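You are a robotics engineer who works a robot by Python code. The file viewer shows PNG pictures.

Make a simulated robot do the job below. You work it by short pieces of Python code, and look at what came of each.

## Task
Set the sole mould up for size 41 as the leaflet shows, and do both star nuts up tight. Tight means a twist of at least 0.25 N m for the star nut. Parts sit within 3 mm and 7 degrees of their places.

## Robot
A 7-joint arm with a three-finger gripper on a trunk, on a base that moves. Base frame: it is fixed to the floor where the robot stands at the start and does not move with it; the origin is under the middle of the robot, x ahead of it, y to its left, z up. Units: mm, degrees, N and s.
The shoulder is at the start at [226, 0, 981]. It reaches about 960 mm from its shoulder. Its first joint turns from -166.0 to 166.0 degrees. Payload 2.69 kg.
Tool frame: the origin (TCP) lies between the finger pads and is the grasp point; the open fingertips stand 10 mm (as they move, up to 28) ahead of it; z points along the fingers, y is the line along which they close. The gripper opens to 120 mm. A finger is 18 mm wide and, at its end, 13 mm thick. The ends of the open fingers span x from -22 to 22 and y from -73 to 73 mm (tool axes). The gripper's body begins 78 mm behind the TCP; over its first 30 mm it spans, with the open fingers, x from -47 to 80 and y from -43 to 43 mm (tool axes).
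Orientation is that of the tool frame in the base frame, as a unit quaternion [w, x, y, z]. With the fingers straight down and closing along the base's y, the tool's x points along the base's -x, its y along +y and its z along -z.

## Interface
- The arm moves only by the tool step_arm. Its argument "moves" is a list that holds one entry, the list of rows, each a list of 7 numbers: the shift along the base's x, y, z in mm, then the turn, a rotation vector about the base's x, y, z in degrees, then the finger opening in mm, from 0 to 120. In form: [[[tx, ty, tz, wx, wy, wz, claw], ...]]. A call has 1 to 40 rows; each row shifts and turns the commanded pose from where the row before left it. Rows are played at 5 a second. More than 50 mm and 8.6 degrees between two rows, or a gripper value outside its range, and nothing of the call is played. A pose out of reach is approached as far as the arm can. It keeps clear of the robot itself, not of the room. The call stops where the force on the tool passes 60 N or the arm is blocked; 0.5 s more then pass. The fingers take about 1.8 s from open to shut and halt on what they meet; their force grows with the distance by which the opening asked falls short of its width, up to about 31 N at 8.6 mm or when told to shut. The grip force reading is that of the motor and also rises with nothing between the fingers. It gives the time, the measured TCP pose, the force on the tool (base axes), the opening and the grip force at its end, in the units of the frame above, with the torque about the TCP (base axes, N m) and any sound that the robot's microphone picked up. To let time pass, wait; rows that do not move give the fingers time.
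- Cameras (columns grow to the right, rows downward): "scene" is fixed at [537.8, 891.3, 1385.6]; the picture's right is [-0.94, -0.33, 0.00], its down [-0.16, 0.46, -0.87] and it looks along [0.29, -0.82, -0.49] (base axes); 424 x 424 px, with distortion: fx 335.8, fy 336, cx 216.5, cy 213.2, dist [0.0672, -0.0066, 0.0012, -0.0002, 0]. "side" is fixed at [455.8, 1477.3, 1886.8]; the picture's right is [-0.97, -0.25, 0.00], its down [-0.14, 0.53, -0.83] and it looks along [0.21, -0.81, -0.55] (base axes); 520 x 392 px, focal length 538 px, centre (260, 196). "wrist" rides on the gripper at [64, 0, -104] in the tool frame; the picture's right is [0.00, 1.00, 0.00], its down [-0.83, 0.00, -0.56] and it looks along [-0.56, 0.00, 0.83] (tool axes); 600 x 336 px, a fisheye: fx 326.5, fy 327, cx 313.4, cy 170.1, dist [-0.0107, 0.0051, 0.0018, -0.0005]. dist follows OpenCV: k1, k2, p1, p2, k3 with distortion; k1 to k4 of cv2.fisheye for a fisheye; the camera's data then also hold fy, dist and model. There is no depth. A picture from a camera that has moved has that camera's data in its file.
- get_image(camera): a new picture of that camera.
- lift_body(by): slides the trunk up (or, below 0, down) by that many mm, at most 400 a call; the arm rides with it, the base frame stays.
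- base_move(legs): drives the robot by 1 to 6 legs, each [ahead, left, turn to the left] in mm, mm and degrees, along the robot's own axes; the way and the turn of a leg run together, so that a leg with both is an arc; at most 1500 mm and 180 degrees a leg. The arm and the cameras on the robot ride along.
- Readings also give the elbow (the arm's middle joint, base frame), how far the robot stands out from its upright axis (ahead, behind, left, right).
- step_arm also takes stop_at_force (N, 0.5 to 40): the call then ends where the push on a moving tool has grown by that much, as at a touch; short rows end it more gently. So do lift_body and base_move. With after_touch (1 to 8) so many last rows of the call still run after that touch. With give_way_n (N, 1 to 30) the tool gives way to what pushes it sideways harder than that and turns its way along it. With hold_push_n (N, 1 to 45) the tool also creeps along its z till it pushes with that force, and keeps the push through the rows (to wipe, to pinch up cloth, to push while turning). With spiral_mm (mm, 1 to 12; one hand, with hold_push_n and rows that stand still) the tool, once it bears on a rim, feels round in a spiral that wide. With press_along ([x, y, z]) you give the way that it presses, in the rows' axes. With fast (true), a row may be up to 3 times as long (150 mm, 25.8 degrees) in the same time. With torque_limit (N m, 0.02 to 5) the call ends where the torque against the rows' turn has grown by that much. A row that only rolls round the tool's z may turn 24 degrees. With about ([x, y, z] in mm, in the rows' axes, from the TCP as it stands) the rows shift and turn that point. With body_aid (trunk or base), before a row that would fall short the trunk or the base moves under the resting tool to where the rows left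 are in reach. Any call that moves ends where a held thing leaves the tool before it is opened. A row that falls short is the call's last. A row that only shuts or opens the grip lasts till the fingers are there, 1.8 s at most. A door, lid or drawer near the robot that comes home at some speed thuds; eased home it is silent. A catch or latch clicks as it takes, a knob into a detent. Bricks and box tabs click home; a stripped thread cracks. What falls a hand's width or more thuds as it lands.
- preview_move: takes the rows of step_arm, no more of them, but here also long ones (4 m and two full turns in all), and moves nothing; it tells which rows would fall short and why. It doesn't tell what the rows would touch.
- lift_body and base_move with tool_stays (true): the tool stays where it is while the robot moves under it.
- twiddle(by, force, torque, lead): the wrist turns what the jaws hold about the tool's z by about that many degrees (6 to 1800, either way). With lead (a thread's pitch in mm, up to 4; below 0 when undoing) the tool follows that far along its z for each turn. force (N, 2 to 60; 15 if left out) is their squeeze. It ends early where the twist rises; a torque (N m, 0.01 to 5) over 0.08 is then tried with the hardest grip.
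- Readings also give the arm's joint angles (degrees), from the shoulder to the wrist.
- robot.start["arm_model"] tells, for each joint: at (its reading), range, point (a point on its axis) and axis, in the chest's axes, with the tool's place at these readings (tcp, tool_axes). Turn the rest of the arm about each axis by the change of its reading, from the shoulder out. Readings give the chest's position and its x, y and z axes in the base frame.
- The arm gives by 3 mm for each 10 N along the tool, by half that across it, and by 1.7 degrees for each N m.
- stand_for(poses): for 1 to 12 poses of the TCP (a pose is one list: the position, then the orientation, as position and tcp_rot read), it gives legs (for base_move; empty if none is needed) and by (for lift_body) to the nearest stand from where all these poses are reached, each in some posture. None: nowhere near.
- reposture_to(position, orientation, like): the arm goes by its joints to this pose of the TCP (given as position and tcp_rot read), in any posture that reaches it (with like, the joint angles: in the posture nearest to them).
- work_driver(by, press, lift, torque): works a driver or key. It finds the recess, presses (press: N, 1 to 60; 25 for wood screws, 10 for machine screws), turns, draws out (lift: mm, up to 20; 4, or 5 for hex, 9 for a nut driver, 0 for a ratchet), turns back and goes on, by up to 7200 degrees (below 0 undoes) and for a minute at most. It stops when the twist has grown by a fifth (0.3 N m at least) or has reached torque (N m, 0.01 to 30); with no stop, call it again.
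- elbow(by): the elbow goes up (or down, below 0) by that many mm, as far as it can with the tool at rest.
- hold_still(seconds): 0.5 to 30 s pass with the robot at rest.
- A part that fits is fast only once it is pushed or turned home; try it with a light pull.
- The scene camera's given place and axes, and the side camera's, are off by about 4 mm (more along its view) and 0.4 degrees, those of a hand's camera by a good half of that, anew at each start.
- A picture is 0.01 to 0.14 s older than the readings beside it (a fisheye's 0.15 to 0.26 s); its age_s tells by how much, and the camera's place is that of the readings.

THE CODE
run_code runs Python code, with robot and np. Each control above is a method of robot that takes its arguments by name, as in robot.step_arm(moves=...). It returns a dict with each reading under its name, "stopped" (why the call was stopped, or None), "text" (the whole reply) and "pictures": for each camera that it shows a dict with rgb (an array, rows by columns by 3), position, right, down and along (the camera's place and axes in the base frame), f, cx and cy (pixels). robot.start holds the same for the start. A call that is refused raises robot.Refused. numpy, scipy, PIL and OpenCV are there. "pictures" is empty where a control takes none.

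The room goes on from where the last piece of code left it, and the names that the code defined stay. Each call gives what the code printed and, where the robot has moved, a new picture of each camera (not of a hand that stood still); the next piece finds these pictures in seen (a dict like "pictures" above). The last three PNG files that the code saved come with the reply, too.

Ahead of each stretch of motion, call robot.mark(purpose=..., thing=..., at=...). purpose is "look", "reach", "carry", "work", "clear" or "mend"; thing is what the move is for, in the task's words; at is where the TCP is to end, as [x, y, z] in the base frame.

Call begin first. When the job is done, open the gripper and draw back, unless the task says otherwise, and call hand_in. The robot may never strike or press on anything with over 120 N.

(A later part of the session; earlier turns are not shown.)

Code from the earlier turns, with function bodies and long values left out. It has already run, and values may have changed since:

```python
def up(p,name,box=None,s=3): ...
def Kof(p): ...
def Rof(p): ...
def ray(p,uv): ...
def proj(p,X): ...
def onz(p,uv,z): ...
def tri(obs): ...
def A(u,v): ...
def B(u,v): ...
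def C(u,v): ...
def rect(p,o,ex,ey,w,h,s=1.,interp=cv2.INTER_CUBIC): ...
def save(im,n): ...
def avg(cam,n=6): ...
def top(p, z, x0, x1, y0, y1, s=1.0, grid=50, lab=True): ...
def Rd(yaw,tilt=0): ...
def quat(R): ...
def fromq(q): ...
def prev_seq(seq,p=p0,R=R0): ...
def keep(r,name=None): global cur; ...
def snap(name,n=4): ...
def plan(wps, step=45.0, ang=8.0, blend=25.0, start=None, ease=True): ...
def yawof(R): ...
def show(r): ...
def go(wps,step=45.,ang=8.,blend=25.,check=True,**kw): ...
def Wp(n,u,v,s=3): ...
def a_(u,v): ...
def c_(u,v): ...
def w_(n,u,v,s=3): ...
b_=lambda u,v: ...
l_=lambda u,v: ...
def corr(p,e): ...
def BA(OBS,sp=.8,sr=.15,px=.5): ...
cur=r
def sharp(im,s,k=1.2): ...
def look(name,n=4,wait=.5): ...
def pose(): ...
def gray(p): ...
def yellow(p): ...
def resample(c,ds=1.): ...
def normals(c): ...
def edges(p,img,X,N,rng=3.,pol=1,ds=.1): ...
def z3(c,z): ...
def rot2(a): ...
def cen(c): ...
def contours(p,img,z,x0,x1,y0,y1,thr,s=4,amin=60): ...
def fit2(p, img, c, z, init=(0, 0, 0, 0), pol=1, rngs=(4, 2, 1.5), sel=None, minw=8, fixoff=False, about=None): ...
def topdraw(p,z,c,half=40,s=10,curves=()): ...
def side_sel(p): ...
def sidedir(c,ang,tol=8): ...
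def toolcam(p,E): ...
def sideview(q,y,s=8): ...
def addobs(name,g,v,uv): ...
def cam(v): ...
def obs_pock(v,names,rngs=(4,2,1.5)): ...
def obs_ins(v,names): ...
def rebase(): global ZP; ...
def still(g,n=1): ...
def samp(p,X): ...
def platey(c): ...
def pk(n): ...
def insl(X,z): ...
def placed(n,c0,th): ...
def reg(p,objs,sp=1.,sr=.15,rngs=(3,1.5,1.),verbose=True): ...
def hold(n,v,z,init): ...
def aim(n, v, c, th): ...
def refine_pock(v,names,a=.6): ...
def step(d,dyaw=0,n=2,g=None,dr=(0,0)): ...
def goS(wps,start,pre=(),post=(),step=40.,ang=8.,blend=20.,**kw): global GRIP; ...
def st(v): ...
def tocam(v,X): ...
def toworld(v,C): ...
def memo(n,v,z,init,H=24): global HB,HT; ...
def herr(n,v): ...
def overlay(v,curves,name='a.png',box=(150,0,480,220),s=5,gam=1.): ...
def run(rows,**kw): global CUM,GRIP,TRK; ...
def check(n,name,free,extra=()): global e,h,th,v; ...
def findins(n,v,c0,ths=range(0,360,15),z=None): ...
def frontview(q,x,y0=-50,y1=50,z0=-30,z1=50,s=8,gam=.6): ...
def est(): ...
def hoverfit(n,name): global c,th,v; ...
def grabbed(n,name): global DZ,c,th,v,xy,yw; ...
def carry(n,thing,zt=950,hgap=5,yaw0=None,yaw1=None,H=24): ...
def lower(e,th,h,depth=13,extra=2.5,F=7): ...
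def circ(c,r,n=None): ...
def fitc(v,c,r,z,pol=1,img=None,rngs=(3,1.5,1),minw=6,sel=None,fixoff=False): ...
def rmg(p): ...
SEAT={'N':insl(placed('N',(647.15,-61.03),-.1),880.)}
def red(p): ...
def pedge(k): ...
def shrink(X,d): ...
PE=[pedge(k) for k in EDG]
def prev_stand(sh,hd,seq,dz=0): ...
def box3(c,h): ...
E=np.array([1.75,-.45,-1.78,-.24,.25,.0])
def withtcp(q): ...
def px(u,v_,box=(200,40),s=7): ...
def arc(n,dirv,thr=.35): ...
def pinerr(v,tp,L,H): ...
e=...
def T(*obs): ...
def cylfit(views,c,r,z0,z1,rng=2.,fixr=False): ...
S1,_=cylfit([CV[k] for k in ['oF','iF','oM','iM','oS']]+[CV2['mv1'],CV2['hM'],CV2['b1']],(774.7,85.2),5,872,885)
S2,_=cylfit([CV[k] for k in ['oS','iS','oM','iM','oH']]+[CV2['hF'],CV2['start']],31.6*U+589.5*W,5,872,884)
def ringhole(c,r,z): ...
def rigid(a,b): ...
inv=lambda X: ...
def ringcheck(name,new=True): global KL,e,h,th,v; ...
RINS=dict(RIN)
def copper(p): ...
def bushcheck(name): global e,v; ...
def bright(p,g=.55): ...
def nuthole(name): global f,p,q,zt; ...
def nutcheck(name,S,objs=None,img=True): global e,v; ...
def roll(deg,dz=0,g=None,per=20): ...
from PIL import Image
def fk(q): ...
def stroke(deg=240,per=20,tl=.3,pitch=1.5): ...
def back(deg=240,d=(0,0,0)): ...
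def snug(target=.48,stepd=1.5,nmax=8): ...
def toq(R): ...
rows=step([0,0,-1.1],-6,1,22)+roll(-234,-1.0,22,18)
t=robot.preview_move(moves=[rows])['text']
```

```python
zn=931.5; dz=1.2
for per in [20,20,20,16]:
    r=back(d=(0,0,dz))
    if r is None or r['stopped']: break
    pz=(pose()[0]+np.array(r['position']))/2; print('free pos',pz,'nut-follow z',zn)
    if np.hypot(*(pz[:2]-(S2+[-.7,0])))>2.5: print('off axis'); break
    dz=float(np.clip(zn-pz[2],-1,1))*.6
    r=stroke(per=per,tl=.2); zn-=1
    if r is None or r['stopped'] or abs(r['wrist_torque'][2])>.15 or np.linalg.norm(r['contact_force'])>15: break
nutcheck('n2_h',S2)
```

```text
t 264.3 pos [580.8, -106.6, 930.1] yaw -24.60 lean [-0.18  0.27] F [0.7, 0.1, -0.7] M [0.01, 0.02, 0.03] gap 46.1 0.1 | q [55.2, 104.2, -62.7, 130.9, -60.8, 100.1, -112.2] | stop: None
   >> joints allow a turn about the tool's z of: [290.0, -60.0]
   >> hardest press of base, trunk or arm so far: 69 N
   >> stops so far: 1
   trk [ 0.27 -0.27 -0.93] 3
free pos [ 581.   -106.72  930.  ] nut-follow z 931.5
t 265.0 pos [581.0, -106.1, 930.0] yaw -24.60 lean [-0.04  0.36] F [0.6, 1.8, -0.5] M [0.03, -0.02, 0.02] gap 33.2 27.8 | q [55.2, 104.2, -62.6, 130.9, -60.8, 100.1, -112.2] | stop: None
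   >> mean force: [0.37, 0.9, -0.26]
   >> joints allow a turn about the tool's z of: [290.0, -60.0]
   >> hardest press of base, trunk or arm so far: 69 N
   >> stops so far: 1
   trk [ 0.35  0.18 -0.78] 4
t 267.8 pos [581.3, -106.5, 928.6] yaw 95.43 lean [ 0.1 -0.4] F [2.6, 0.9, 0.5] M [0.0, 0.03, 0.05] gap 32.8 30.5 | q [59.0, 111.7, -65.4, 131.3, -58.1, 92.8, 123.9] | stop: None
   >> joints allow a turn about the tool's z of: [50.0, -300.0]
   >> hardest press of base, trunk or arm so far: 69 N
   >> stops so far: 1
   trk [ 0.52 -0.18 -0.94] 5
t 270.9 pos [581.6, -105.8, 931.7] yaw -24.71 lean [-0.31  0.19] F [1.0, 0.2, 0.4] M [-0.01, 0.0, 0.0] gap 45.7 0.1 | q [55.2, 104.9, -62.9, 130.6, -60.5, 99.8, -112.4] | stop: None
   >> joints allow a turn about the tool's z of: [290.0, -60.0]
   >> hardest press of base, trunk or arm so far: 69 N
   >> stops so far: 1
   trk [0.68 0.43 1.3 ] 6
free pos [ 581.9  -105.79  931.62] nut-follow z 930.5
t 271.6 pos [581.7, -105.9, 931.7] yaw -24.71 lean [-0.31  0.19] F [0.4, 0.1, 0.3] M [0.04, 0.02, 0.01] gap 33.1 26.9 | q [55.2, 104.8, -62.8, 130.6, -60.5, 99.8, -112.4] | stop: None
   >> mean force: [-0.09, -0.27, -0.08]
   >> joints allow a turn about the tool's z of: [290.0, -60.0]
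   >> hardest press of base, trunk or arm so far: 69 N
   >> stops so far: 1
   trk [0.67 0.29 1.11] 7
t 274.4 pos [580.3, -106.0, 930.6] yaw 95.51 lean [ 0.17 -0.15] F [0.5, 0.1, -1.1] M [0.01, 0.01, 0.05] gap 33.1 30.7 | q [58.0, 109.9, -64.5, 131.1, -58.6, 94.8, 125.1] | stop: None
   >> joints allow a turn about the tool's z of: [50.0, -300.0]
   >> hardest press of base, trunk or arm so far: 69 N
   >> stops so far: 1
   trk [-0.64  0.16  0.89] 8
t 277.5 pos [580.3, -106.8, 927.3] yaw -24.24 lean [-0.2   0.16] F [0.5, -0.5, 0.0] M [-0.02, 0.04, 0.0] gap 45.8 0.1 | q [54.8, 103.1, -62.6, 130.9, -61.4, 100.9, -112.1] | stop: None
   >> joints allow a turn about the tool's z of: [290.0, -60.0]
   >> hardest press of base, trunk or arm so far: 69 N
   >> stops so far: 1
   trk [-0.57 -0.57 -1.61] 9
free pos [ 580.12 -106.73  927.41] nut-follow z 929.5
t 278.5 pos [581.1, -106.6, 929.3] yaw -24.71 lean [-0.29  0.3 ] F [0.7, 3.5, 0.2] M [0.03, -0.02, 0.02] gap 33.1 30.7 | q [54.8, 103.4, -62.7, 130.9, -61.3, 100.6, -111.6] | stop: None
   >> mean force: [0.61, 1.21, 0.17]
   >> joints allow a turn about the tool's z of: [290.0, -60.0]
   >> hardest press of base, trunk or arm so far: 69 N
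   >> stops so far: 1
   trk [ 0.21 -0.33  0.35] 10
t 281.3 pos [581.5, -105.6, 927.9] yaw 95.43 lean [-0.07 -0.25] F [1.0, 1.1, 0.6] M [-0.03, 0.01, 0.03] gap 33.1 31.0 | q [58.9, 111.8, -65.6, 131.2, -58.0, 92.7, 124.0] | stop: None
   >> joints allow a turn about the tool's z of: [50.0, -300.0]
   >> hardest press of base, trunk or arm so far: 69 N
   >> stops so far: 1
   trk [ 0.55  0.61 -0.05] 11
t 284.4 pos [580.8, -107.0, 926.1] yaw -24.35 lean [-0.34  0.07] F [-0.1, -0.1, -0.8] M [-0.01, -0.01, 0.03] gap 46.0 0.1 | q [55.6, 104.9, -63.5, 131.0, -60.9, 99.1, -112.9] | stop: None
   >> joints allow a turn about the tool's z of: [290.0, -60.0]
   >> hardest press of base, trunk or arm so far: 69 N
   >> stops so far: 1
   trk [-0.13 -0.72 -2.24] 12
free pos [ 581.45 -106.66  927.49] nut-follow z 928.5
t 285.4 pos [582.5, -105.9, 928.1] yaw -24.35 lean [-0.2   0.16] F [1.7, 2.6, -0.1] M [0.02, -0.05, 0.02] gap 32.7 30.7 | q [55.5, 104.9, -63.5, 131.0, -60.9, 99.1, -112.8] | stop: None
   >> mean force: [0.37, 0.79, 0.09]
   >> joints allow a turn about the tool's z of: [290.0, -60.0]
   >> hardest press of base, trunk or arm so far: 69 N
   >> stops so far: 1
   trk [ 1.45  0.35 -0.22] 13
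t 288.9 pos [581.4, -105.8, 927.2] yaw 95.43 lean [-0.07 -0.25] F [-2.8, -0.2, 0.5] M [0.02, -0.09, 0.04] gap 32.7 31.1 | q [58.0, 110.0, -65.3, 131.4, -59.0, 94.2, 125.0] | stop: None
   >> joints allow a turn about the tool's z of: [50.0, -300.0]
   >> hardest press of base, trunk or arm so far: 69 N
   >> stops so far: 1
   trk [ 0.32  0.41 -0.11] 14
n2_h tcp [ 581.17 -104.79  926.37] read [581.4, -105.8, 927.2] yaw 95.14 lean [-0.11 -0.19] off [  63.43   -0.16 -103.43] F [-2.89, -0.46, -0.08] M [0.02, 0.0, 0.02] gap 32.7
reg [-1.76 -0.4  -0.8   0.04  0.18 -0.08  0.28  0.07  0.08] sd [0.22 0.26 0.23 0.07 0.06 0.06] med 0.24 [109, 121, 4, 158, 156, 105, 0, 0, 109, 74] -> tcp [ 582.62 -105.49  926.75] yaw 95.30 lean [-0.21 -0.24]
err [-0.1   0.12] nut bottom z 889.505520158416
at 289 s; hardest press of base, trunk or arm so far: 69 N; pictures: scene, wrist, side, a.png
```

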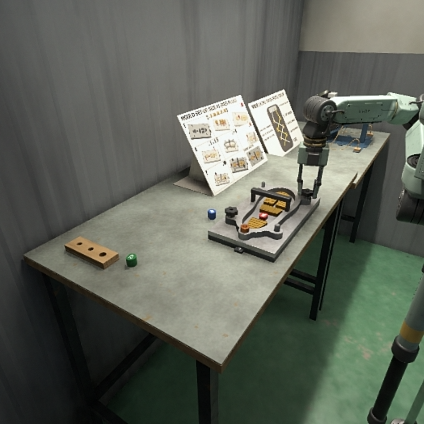

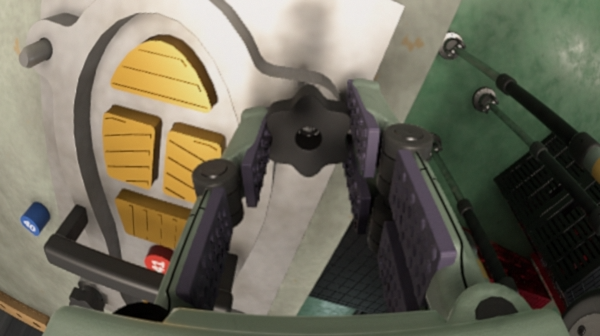

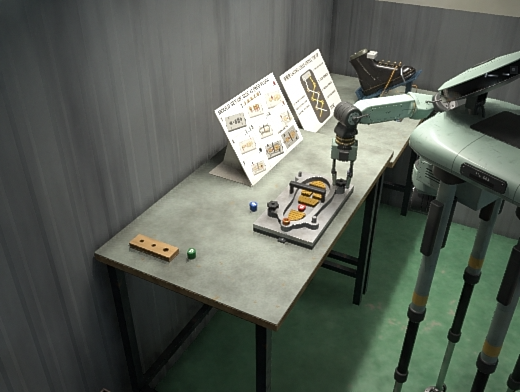

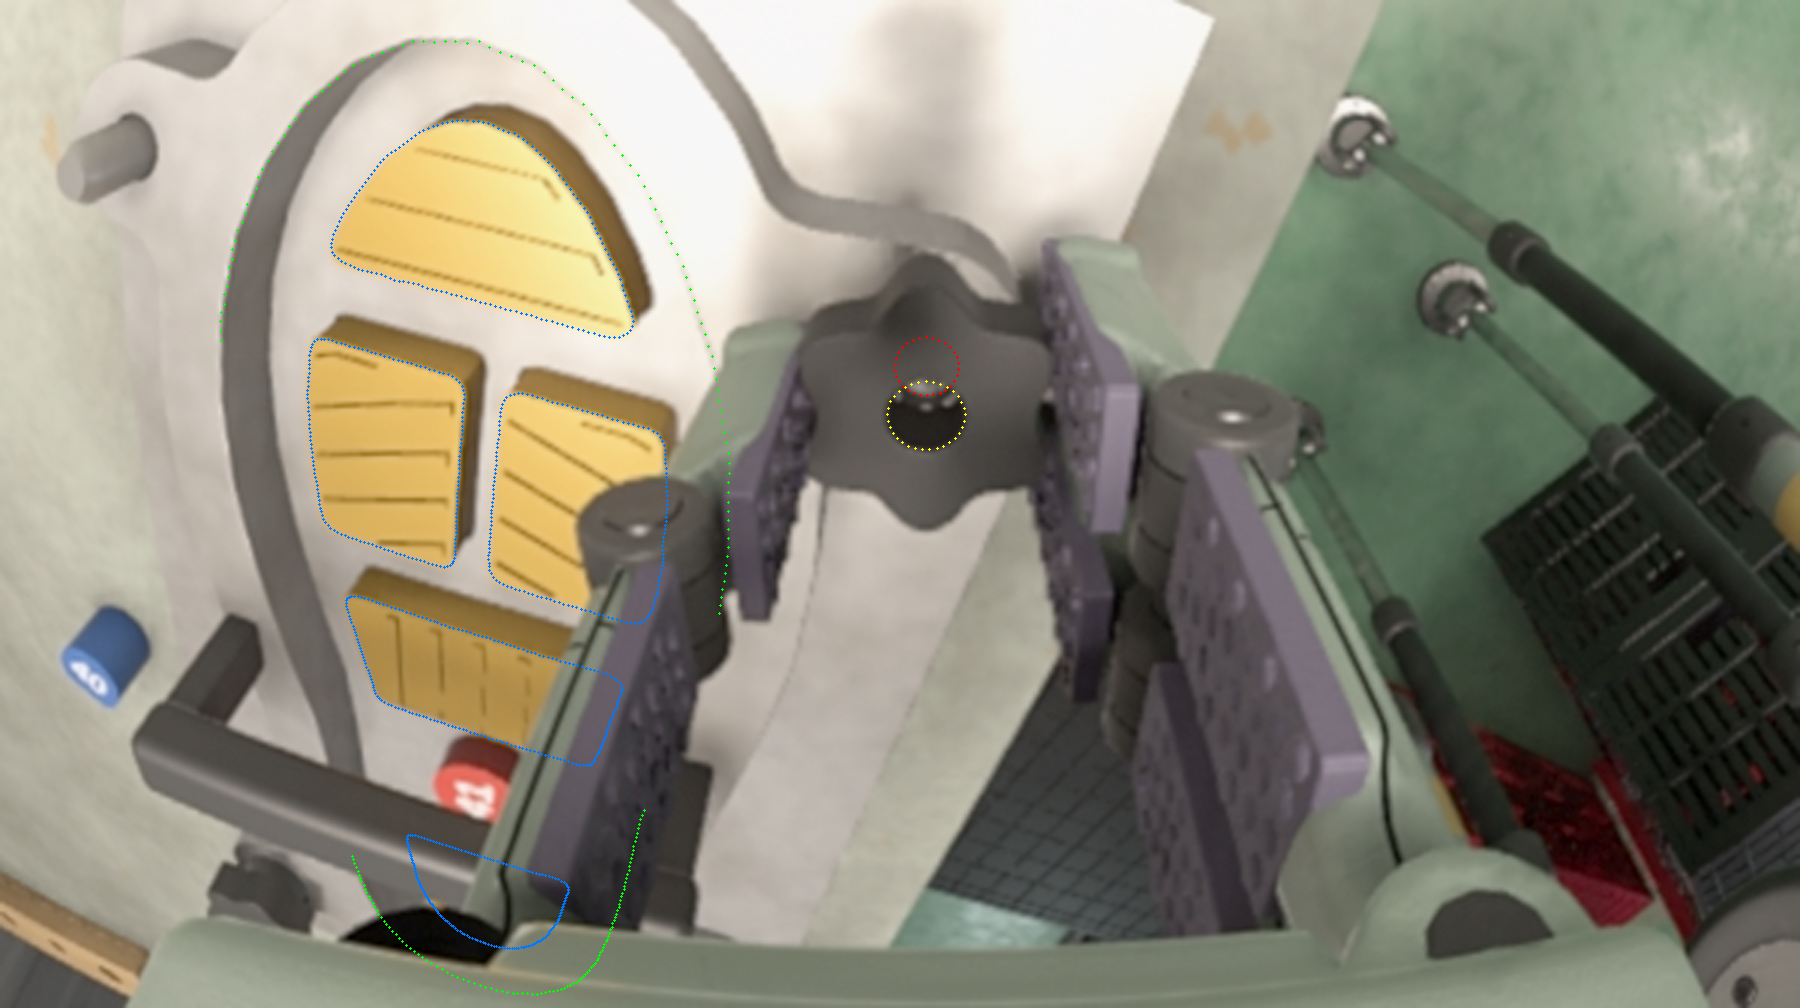

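```python
r=back()
r=stroke(deg=276,per=8,tl=.25)
if r is not None and r['stopped'] and 'torque' in r['stopped']:
    def snug(target=.48,stepd=1.5,nmax=8):
        for i in range(nmax):
            r=keep(robot.step_arm(moves=[step([0,0,0],-stepd,1,22)]))
            print(i,'t',r['t'],'yaw %.2f'%yawof(fromq(r['tcp_rot'])),'q7',r['joint angles'][6],'M',r['wrist_torque'],'F',r['contact_force'],'gap',r['finger_gap'],r['stopped'],[l for l in r['text'].split('\n') if 'sound' in l or 'crack' in l or 'click' in l])
            if r['wrist_torque'][2]>=target or r['stopped']: break
        return r
    if r['wrist_torque'][2]<.45: r=snug(target=.45,nmax=6)
nutcheck('n2_i',S2); show(cur)
```

```text
t 292.5 pos [581.0, -105.4, 926.7] yaw -24.13 lean [-0.2   0.16] F [0.3, 0.0, -0.3] M [0.02, -0.02, 0.0] gap 46.0 0.1 | q [55.2, 104.1, -63.3, 131.4, -61.3, 99.6, -112.3] | stop: None
   >> joints allow a turn about the tool's z of: [290.0, -60.0]
   >> hardest press of base, trunk or arm so far: 69 N
   >> stops so far: 1
   trk [-0.07  0.76 -0.57] 15
t 293.2 pos [580.0, -105.2, 925.8] yaw -24.71 lean [-0.2   0.16] F [-0.2, -0.9, 0.2] M [-0.04, 0.06, 0.02] gap 33.3 27.2 | q [55.2, 104.2, -63.4, 131.4, -61.3, 99.6, -111.9] | stop: None
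   >> mean force: [0.07, -0.79, -0.06]
   >> joints allow a turn about the tool's z of: [290.0, -60.0]
   >> hardest press of base, trunk or arm so far: 69 N
   >> stops so far: 1
   trk [-1.01  0.9  -1.38] 16
t 300.4 pos [580.6, -104.8, 924.6] yaw 82.30 lean [-0.03 -0.49] F [0.3, -0.9, 0.0] M [-0.14, -0.18, -0.27] gap 33.1 30.4 | q [59.0, 111.8, -66.0, 131.5, -58.4, 92.4, 137.1] | stop: stopped in row 34: the torque grew by the amount asked; the commanded pose is now the measured one
   >> joints allow a turn about the tool's z of: [40.0, -320.0]
   >> hardest press of base, trunk or arm so far: 69 N
   >> stops so far: 1
   >> stopped in row 34: the torque grew by the amount asked; the commanded pose is now the measured one
   trk [0. 0. 0.] 1
0 t 300.9 yaw 81.89 q7 137.4 M [-0.04, -0.02, 0.44] F [0.4, -2.3, -0.8] gap 33.1 None []
1 t 301.3 yaw 80.67 q7 138.3 M [-0.05, 0.09, 0.52] F [-0.1, -1.6, 0.7] gap 33.1 None []
n2_i tcp [ 581.6  -105.62  925.89] read [580.6, -104.6, 924.5] yaw 80.49 lean [ 0.16 -0.45] off [  63.44   -0.17 -103.45] F [-0.03, -0.68, 0.22] M [-0.35, -0.24, 0.34] gap 33.1
reg [-1.34 -0.42  0.27  0.14  0.28 -0.04  0.27  0.07  0.22] sd [0.25 0.28 0.26 0.07 0.06 0.06] med 0.25 [76, 109, 0, 158, 156, 80, 0, 0, 93, 87] -> tcp [ 582.25 -106.18  925.27] yaw 80.68 lean [-0.07 -0.56]
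err [-0.31 -0.65] nut bottom z 888.0269337140592
t 301.8 pos [580.6, -104.6, 924.5] yaw 80.67 lean [-0.04 -0.48] F [-0.4, -0.4, 0.1] M [-0.35, -0.24, 0.34] gap 33.1 30.0 | q [59.1, 112.3, -66.1, 131.6, -58.2, 92.0, 138.6] | stop: None
   >> mean force: [-0.03, -0.68, 0.22]
   >> hardest press of base, trunk or arm so far: 69 N
   >> stops so far: 1
at 302 s; hardest press of base, trunk or arm so far: 69 N; pictures: scene, wrist, side, a.png
```

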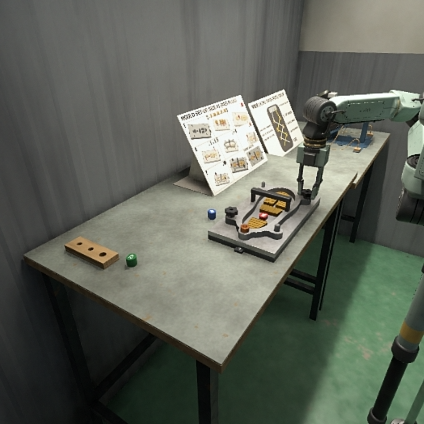

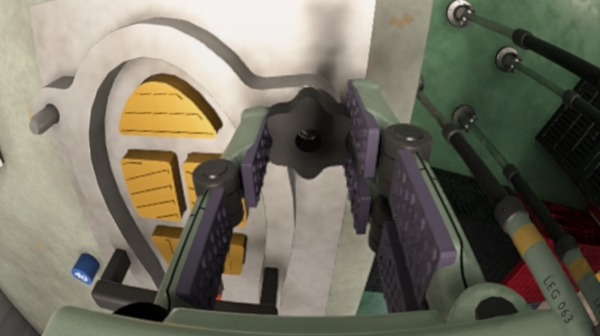

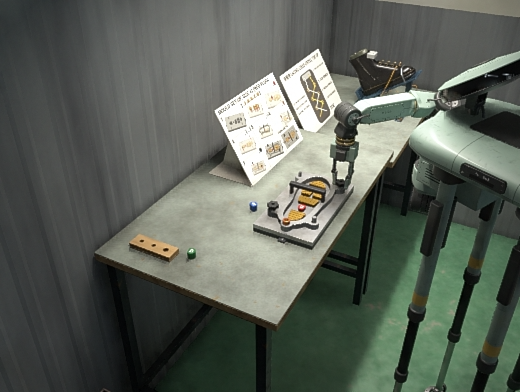

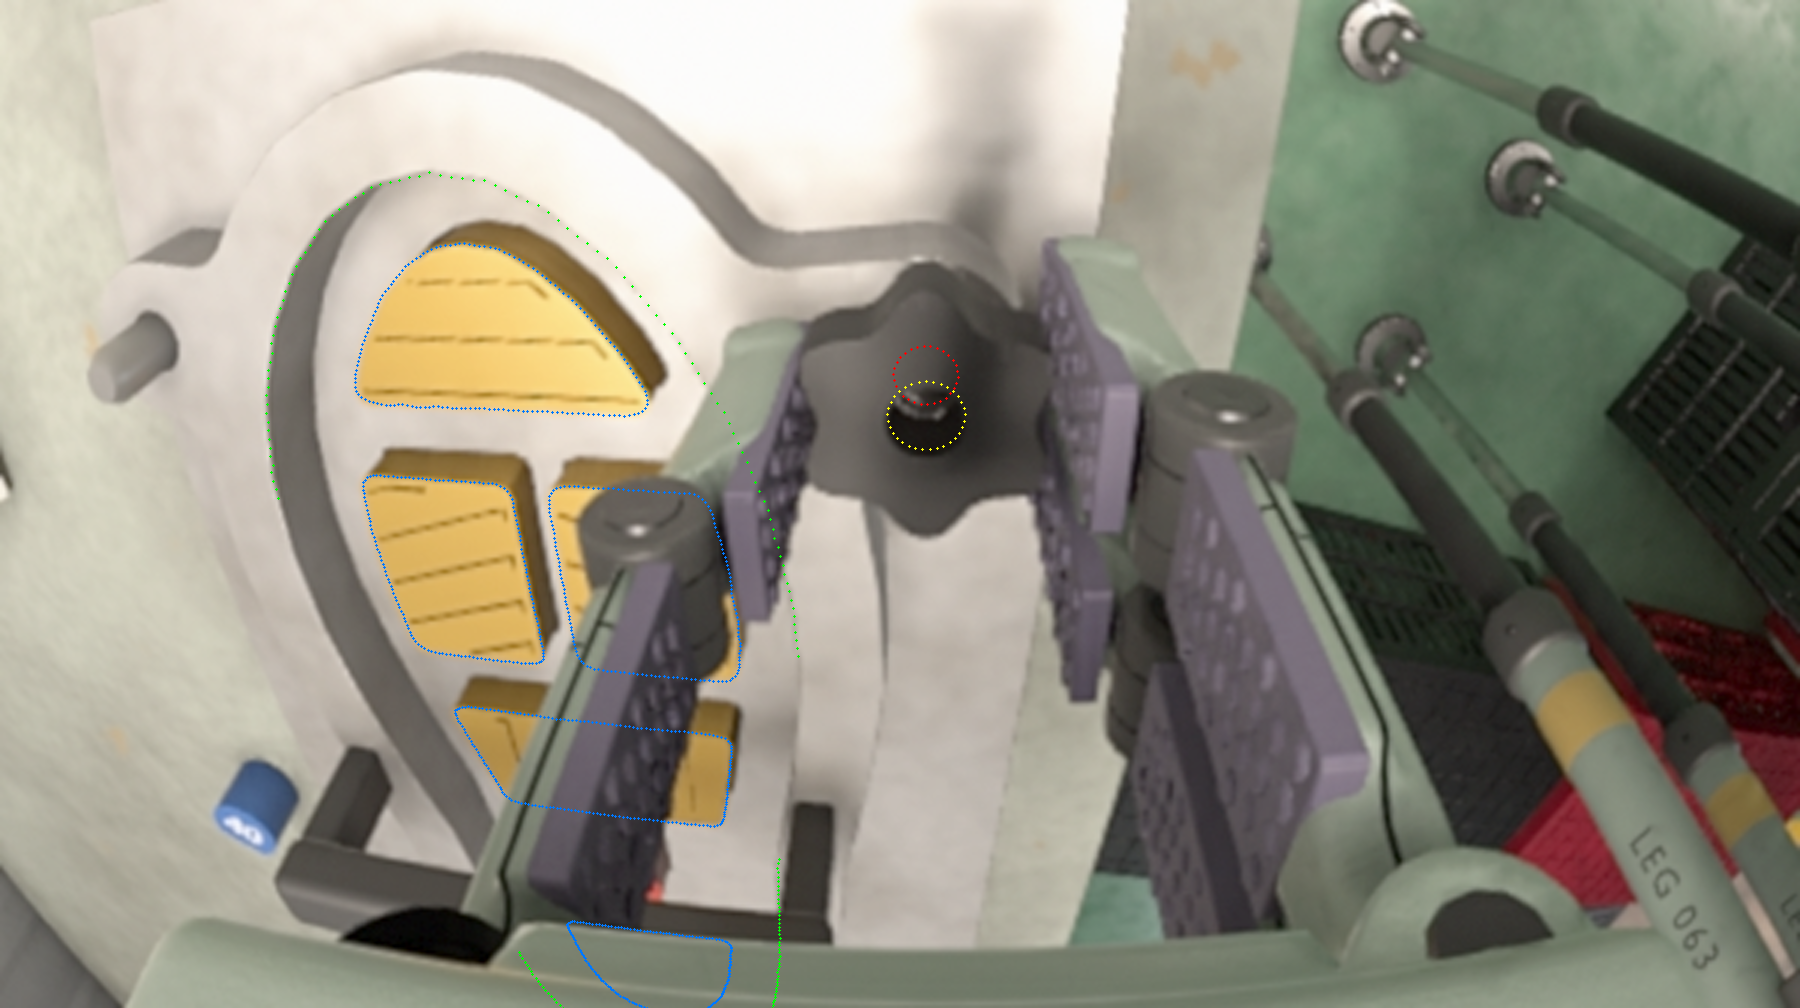

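```python
r=snug(target=.45,stepd=1.5,nmax=1)
r=keep(robot.hold_still(seconds=.5)); show(r)
```

```text
0 t 302.2 yaw 79.29 q7 140.5 M [-0.22, -0.19, 0.43] F [0.6, 0.5, -0.1] gap 33.1 None []
t 302.7 pos [580.6, -104.6, 924.5] yaw 79.20 lean [ 0.1  -0.66] F [0.5, 0.0, -0.9] M [-0.14, 0.0, 0.38] gap 33.1 30.7 | q [58.6, 111.1, -65.6, 131.6, -58.8, 93.1, 140.7] | stop: None
   >> mean force: [-0.02, -0.29, 0.21]
   >> hardest press of base, trunk or arm so far: 69 N
   >> stops so far: 1
at 303 s; hardest press of base, trunk or arm so far: 69 N; pictures: scene, wrist, side
```

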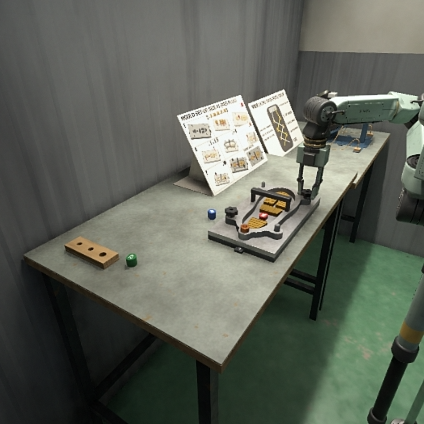

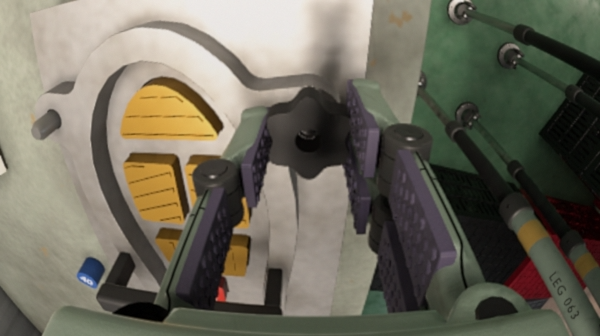

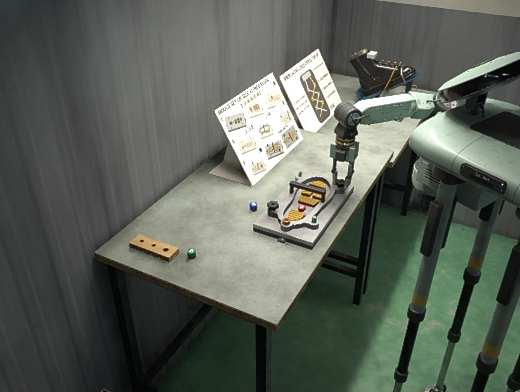

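```python
robot.mark(purpose='clear',thing='second star nut',at=[581.,-105.,1055.])
TRK=[]; r=run(still(50,1))
p_,R_=pose()
r=goS([((p_[0],p_[1],965),R_,52),((p_[0],p_[1],1055),R_,90)],start=(p_,R_))
p=look('final'); v=reg(corr(p,E),list(SEAT.values())+[RINS]+PE)
overlay(v,[z3(circ(S1,5.3),910.2),z3(circ(S2,5.3),910.2),RINS['X'],np.vstack([o['X'] for o in SEAT.values()])],box=(0,0,600,336),s=3,gam=.8)
s=avg('scene'); Image.fromarray(np.uint8(np.clip(s['rgb'],0,255))).crop((170,85,340,270)).resize((1190,1295),Image.LANCZOS).save('b.png')
s=avg('side'); Image.fromarray(np.uint8(np.clip(s['rgb'],0,255))).crop((200,60,380,260)).resize((1080,1200),Image.LANCZOS).save('c.png')
```

```text
t 303.5 pos [580.6, -104.6, 924.5] yaw 78.23 lean [ 0.11 -0.5 ] F [0.4, 0.5, -0.2] M [-0.03, 0.01, -0.01] gap 50.2 0.0 | q [58.7, 111.3, -65.7, 131.6, -58.7, 92.9, 141.6] | stop: None
   >> mean force: [-0.24, -0.31, -0.14]
   >> joints allow a turn about the tool's z of: [30.0, -320.0]
   >> hardest press of base, trunk or arm so far: 69 N
   >> stops so far: 1
   trk [0. 0. 0.] 1
t 305.0 pos [579.4, -106.0, 1057.4] yaw 78.39 lean [ 0.04 -0.41] F [-0.4, -0.6, 0.2] M [0.03, 0.0, 0.03] gap 89.8 0.1 | q [57.7, 119.1, -52.7, 116.0, -46.4, 105.4, 137.4] | stop: None
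   >> joints allow a turn about the tool's z of: [30.0, -310.0]
   >> hardest press of base, trunk or arm so far: 69 N
   >> stops so far: 1
   trk [-0.6  -0.7   1.91] 2
final tcp [ 581.09 -106.41 1056.27] read [579.4, -106.1, 1056.9] yaw 78.55 lean [ 0.11 -0.29] off [  63.44   -0.2  -103.44] F [-0.53, -0.12, -0.01] M [-0.03, 0.02, 0.0] gap 89.8
reg [-1.5   0.75 -0.06  0.    0.1  -0.18  0.14  0.16  0.15] sd [0.48 0.43 0.34 0.07 0.08 0.06] med 0.23 [142, 178, 154, 130, 115, 166, 0, 27, 146, 84] -> tcp [ 582.49 -106.08 1056.73] yaw 78.75 lean [ 0.12 -0.29]
at 305 s; hardest press of base, trunk or arm so far: 69 N; pictures: scene, wrist, side, a.png, b.png, c.png
```

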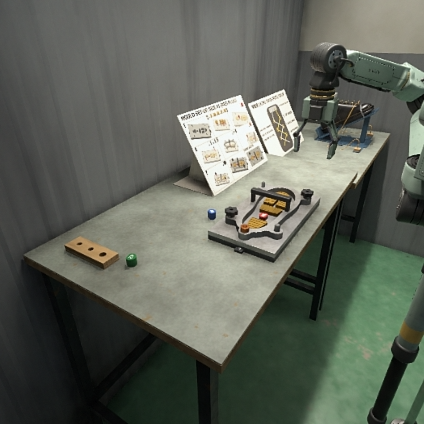

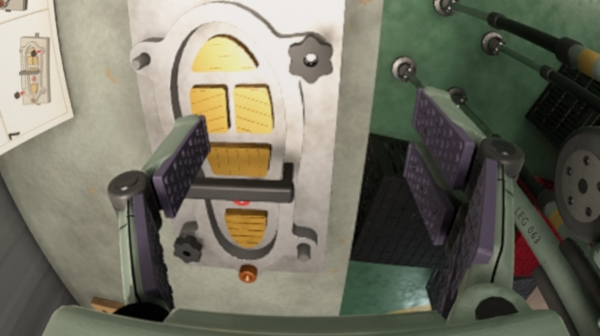

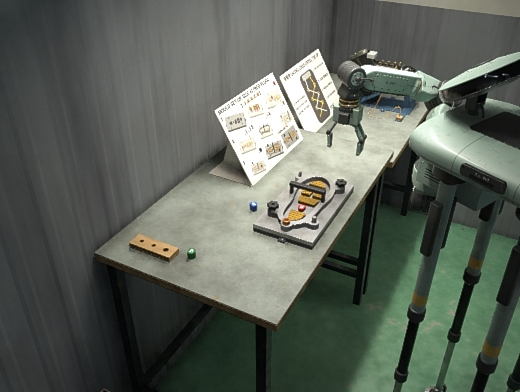

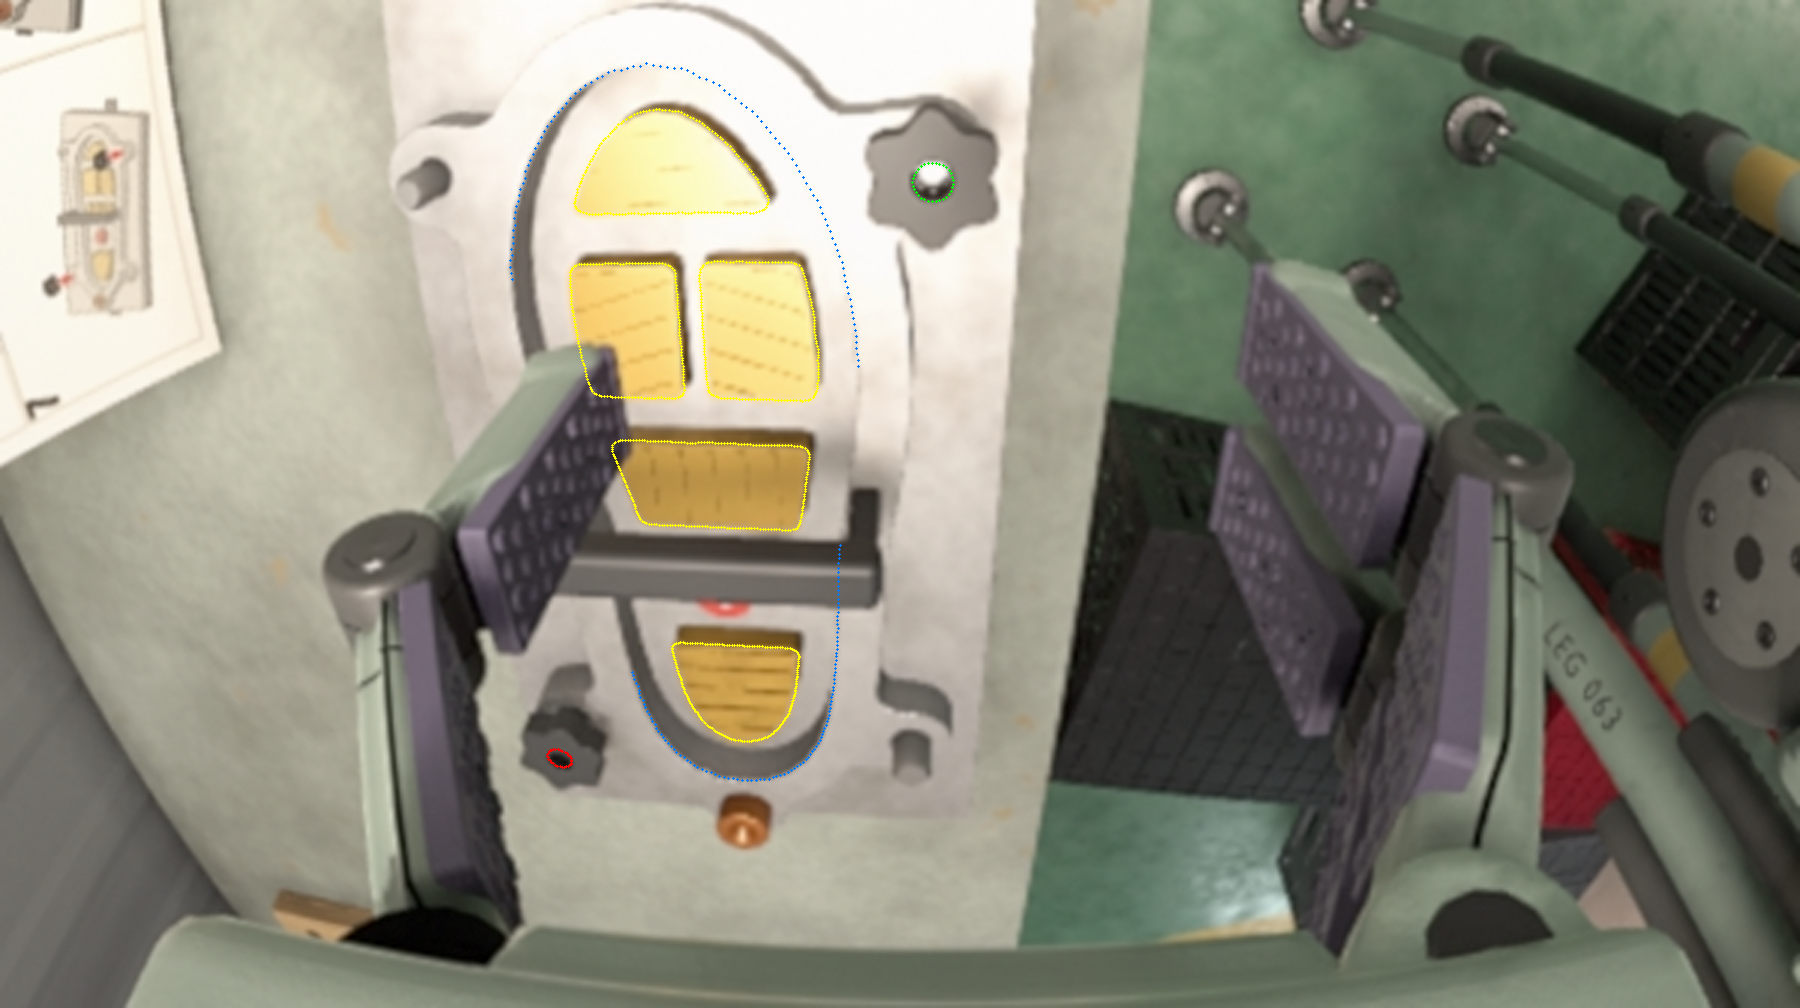

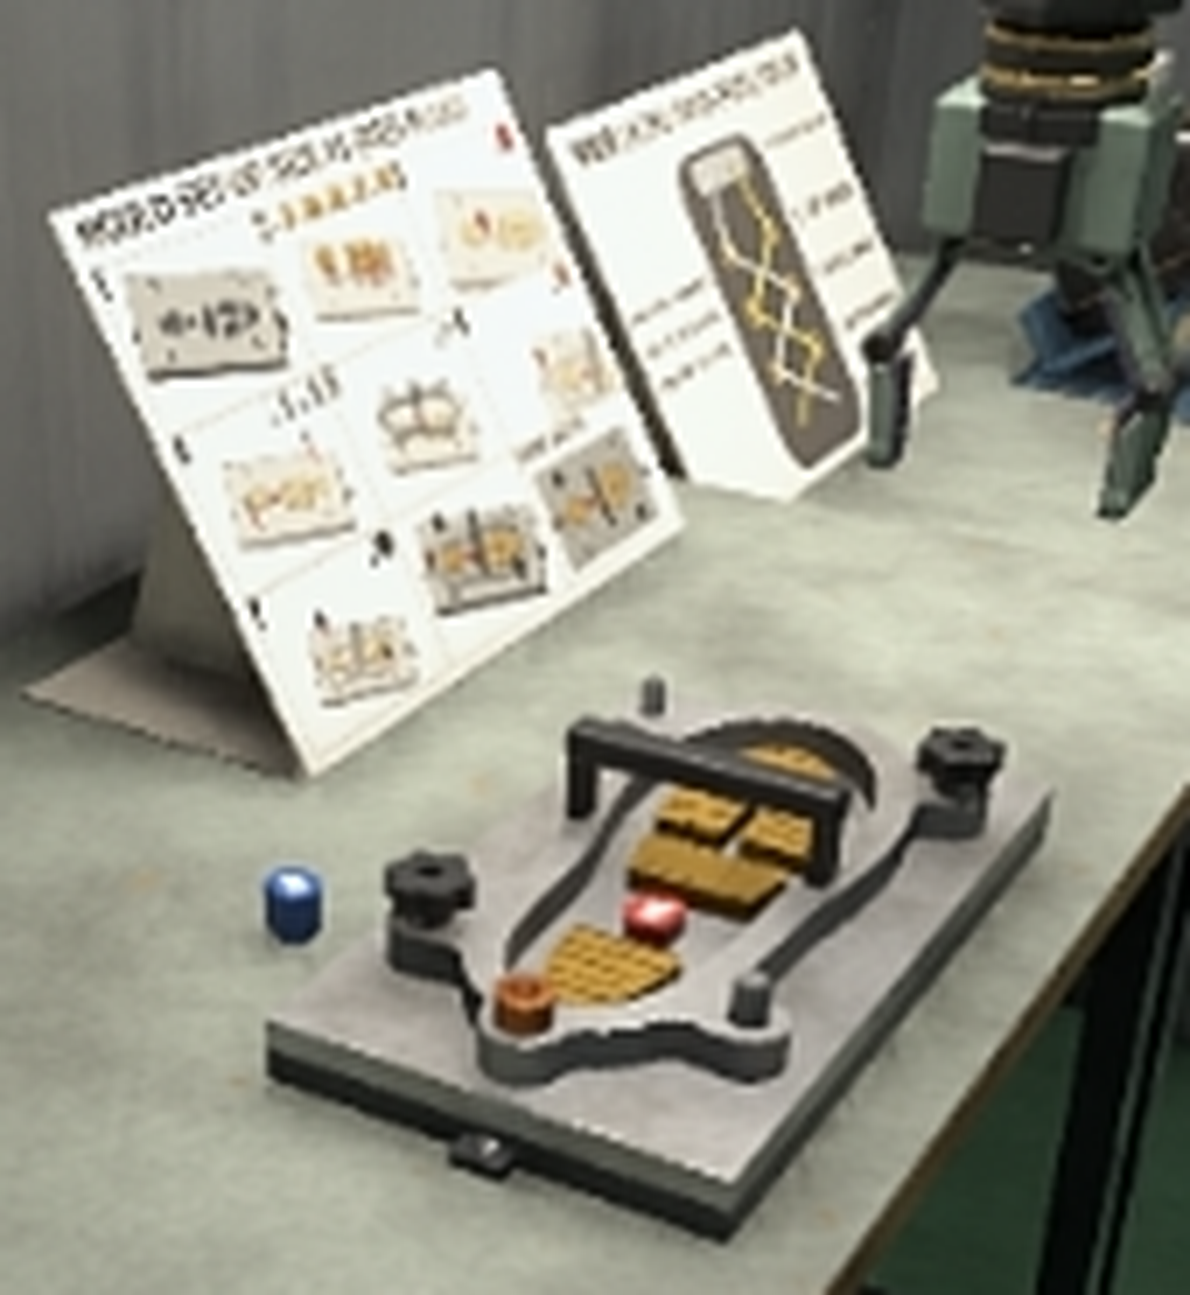

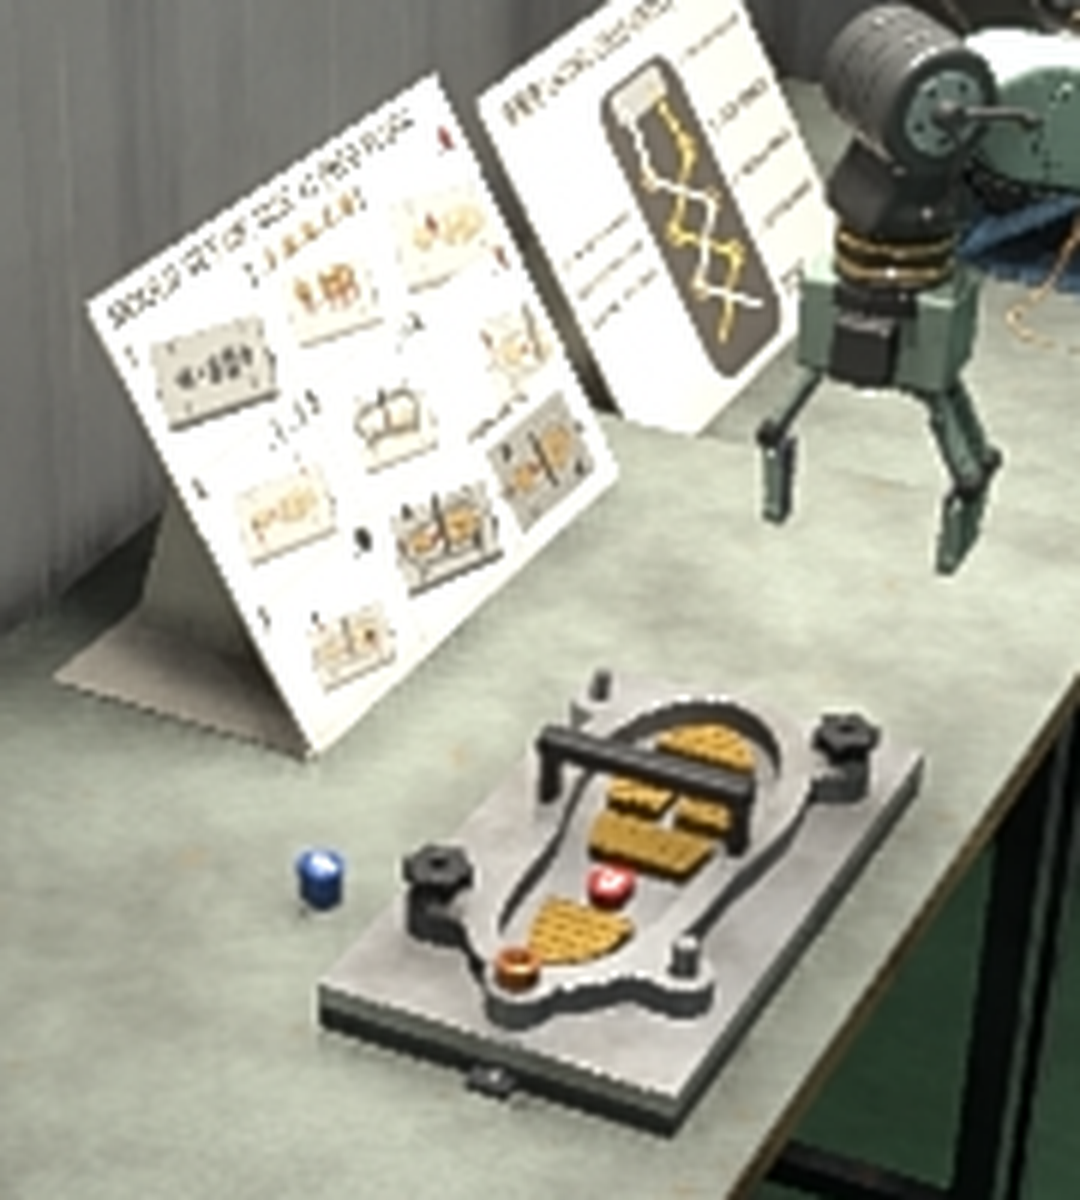

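Request:
hand_in()

```text
Handed in.
```

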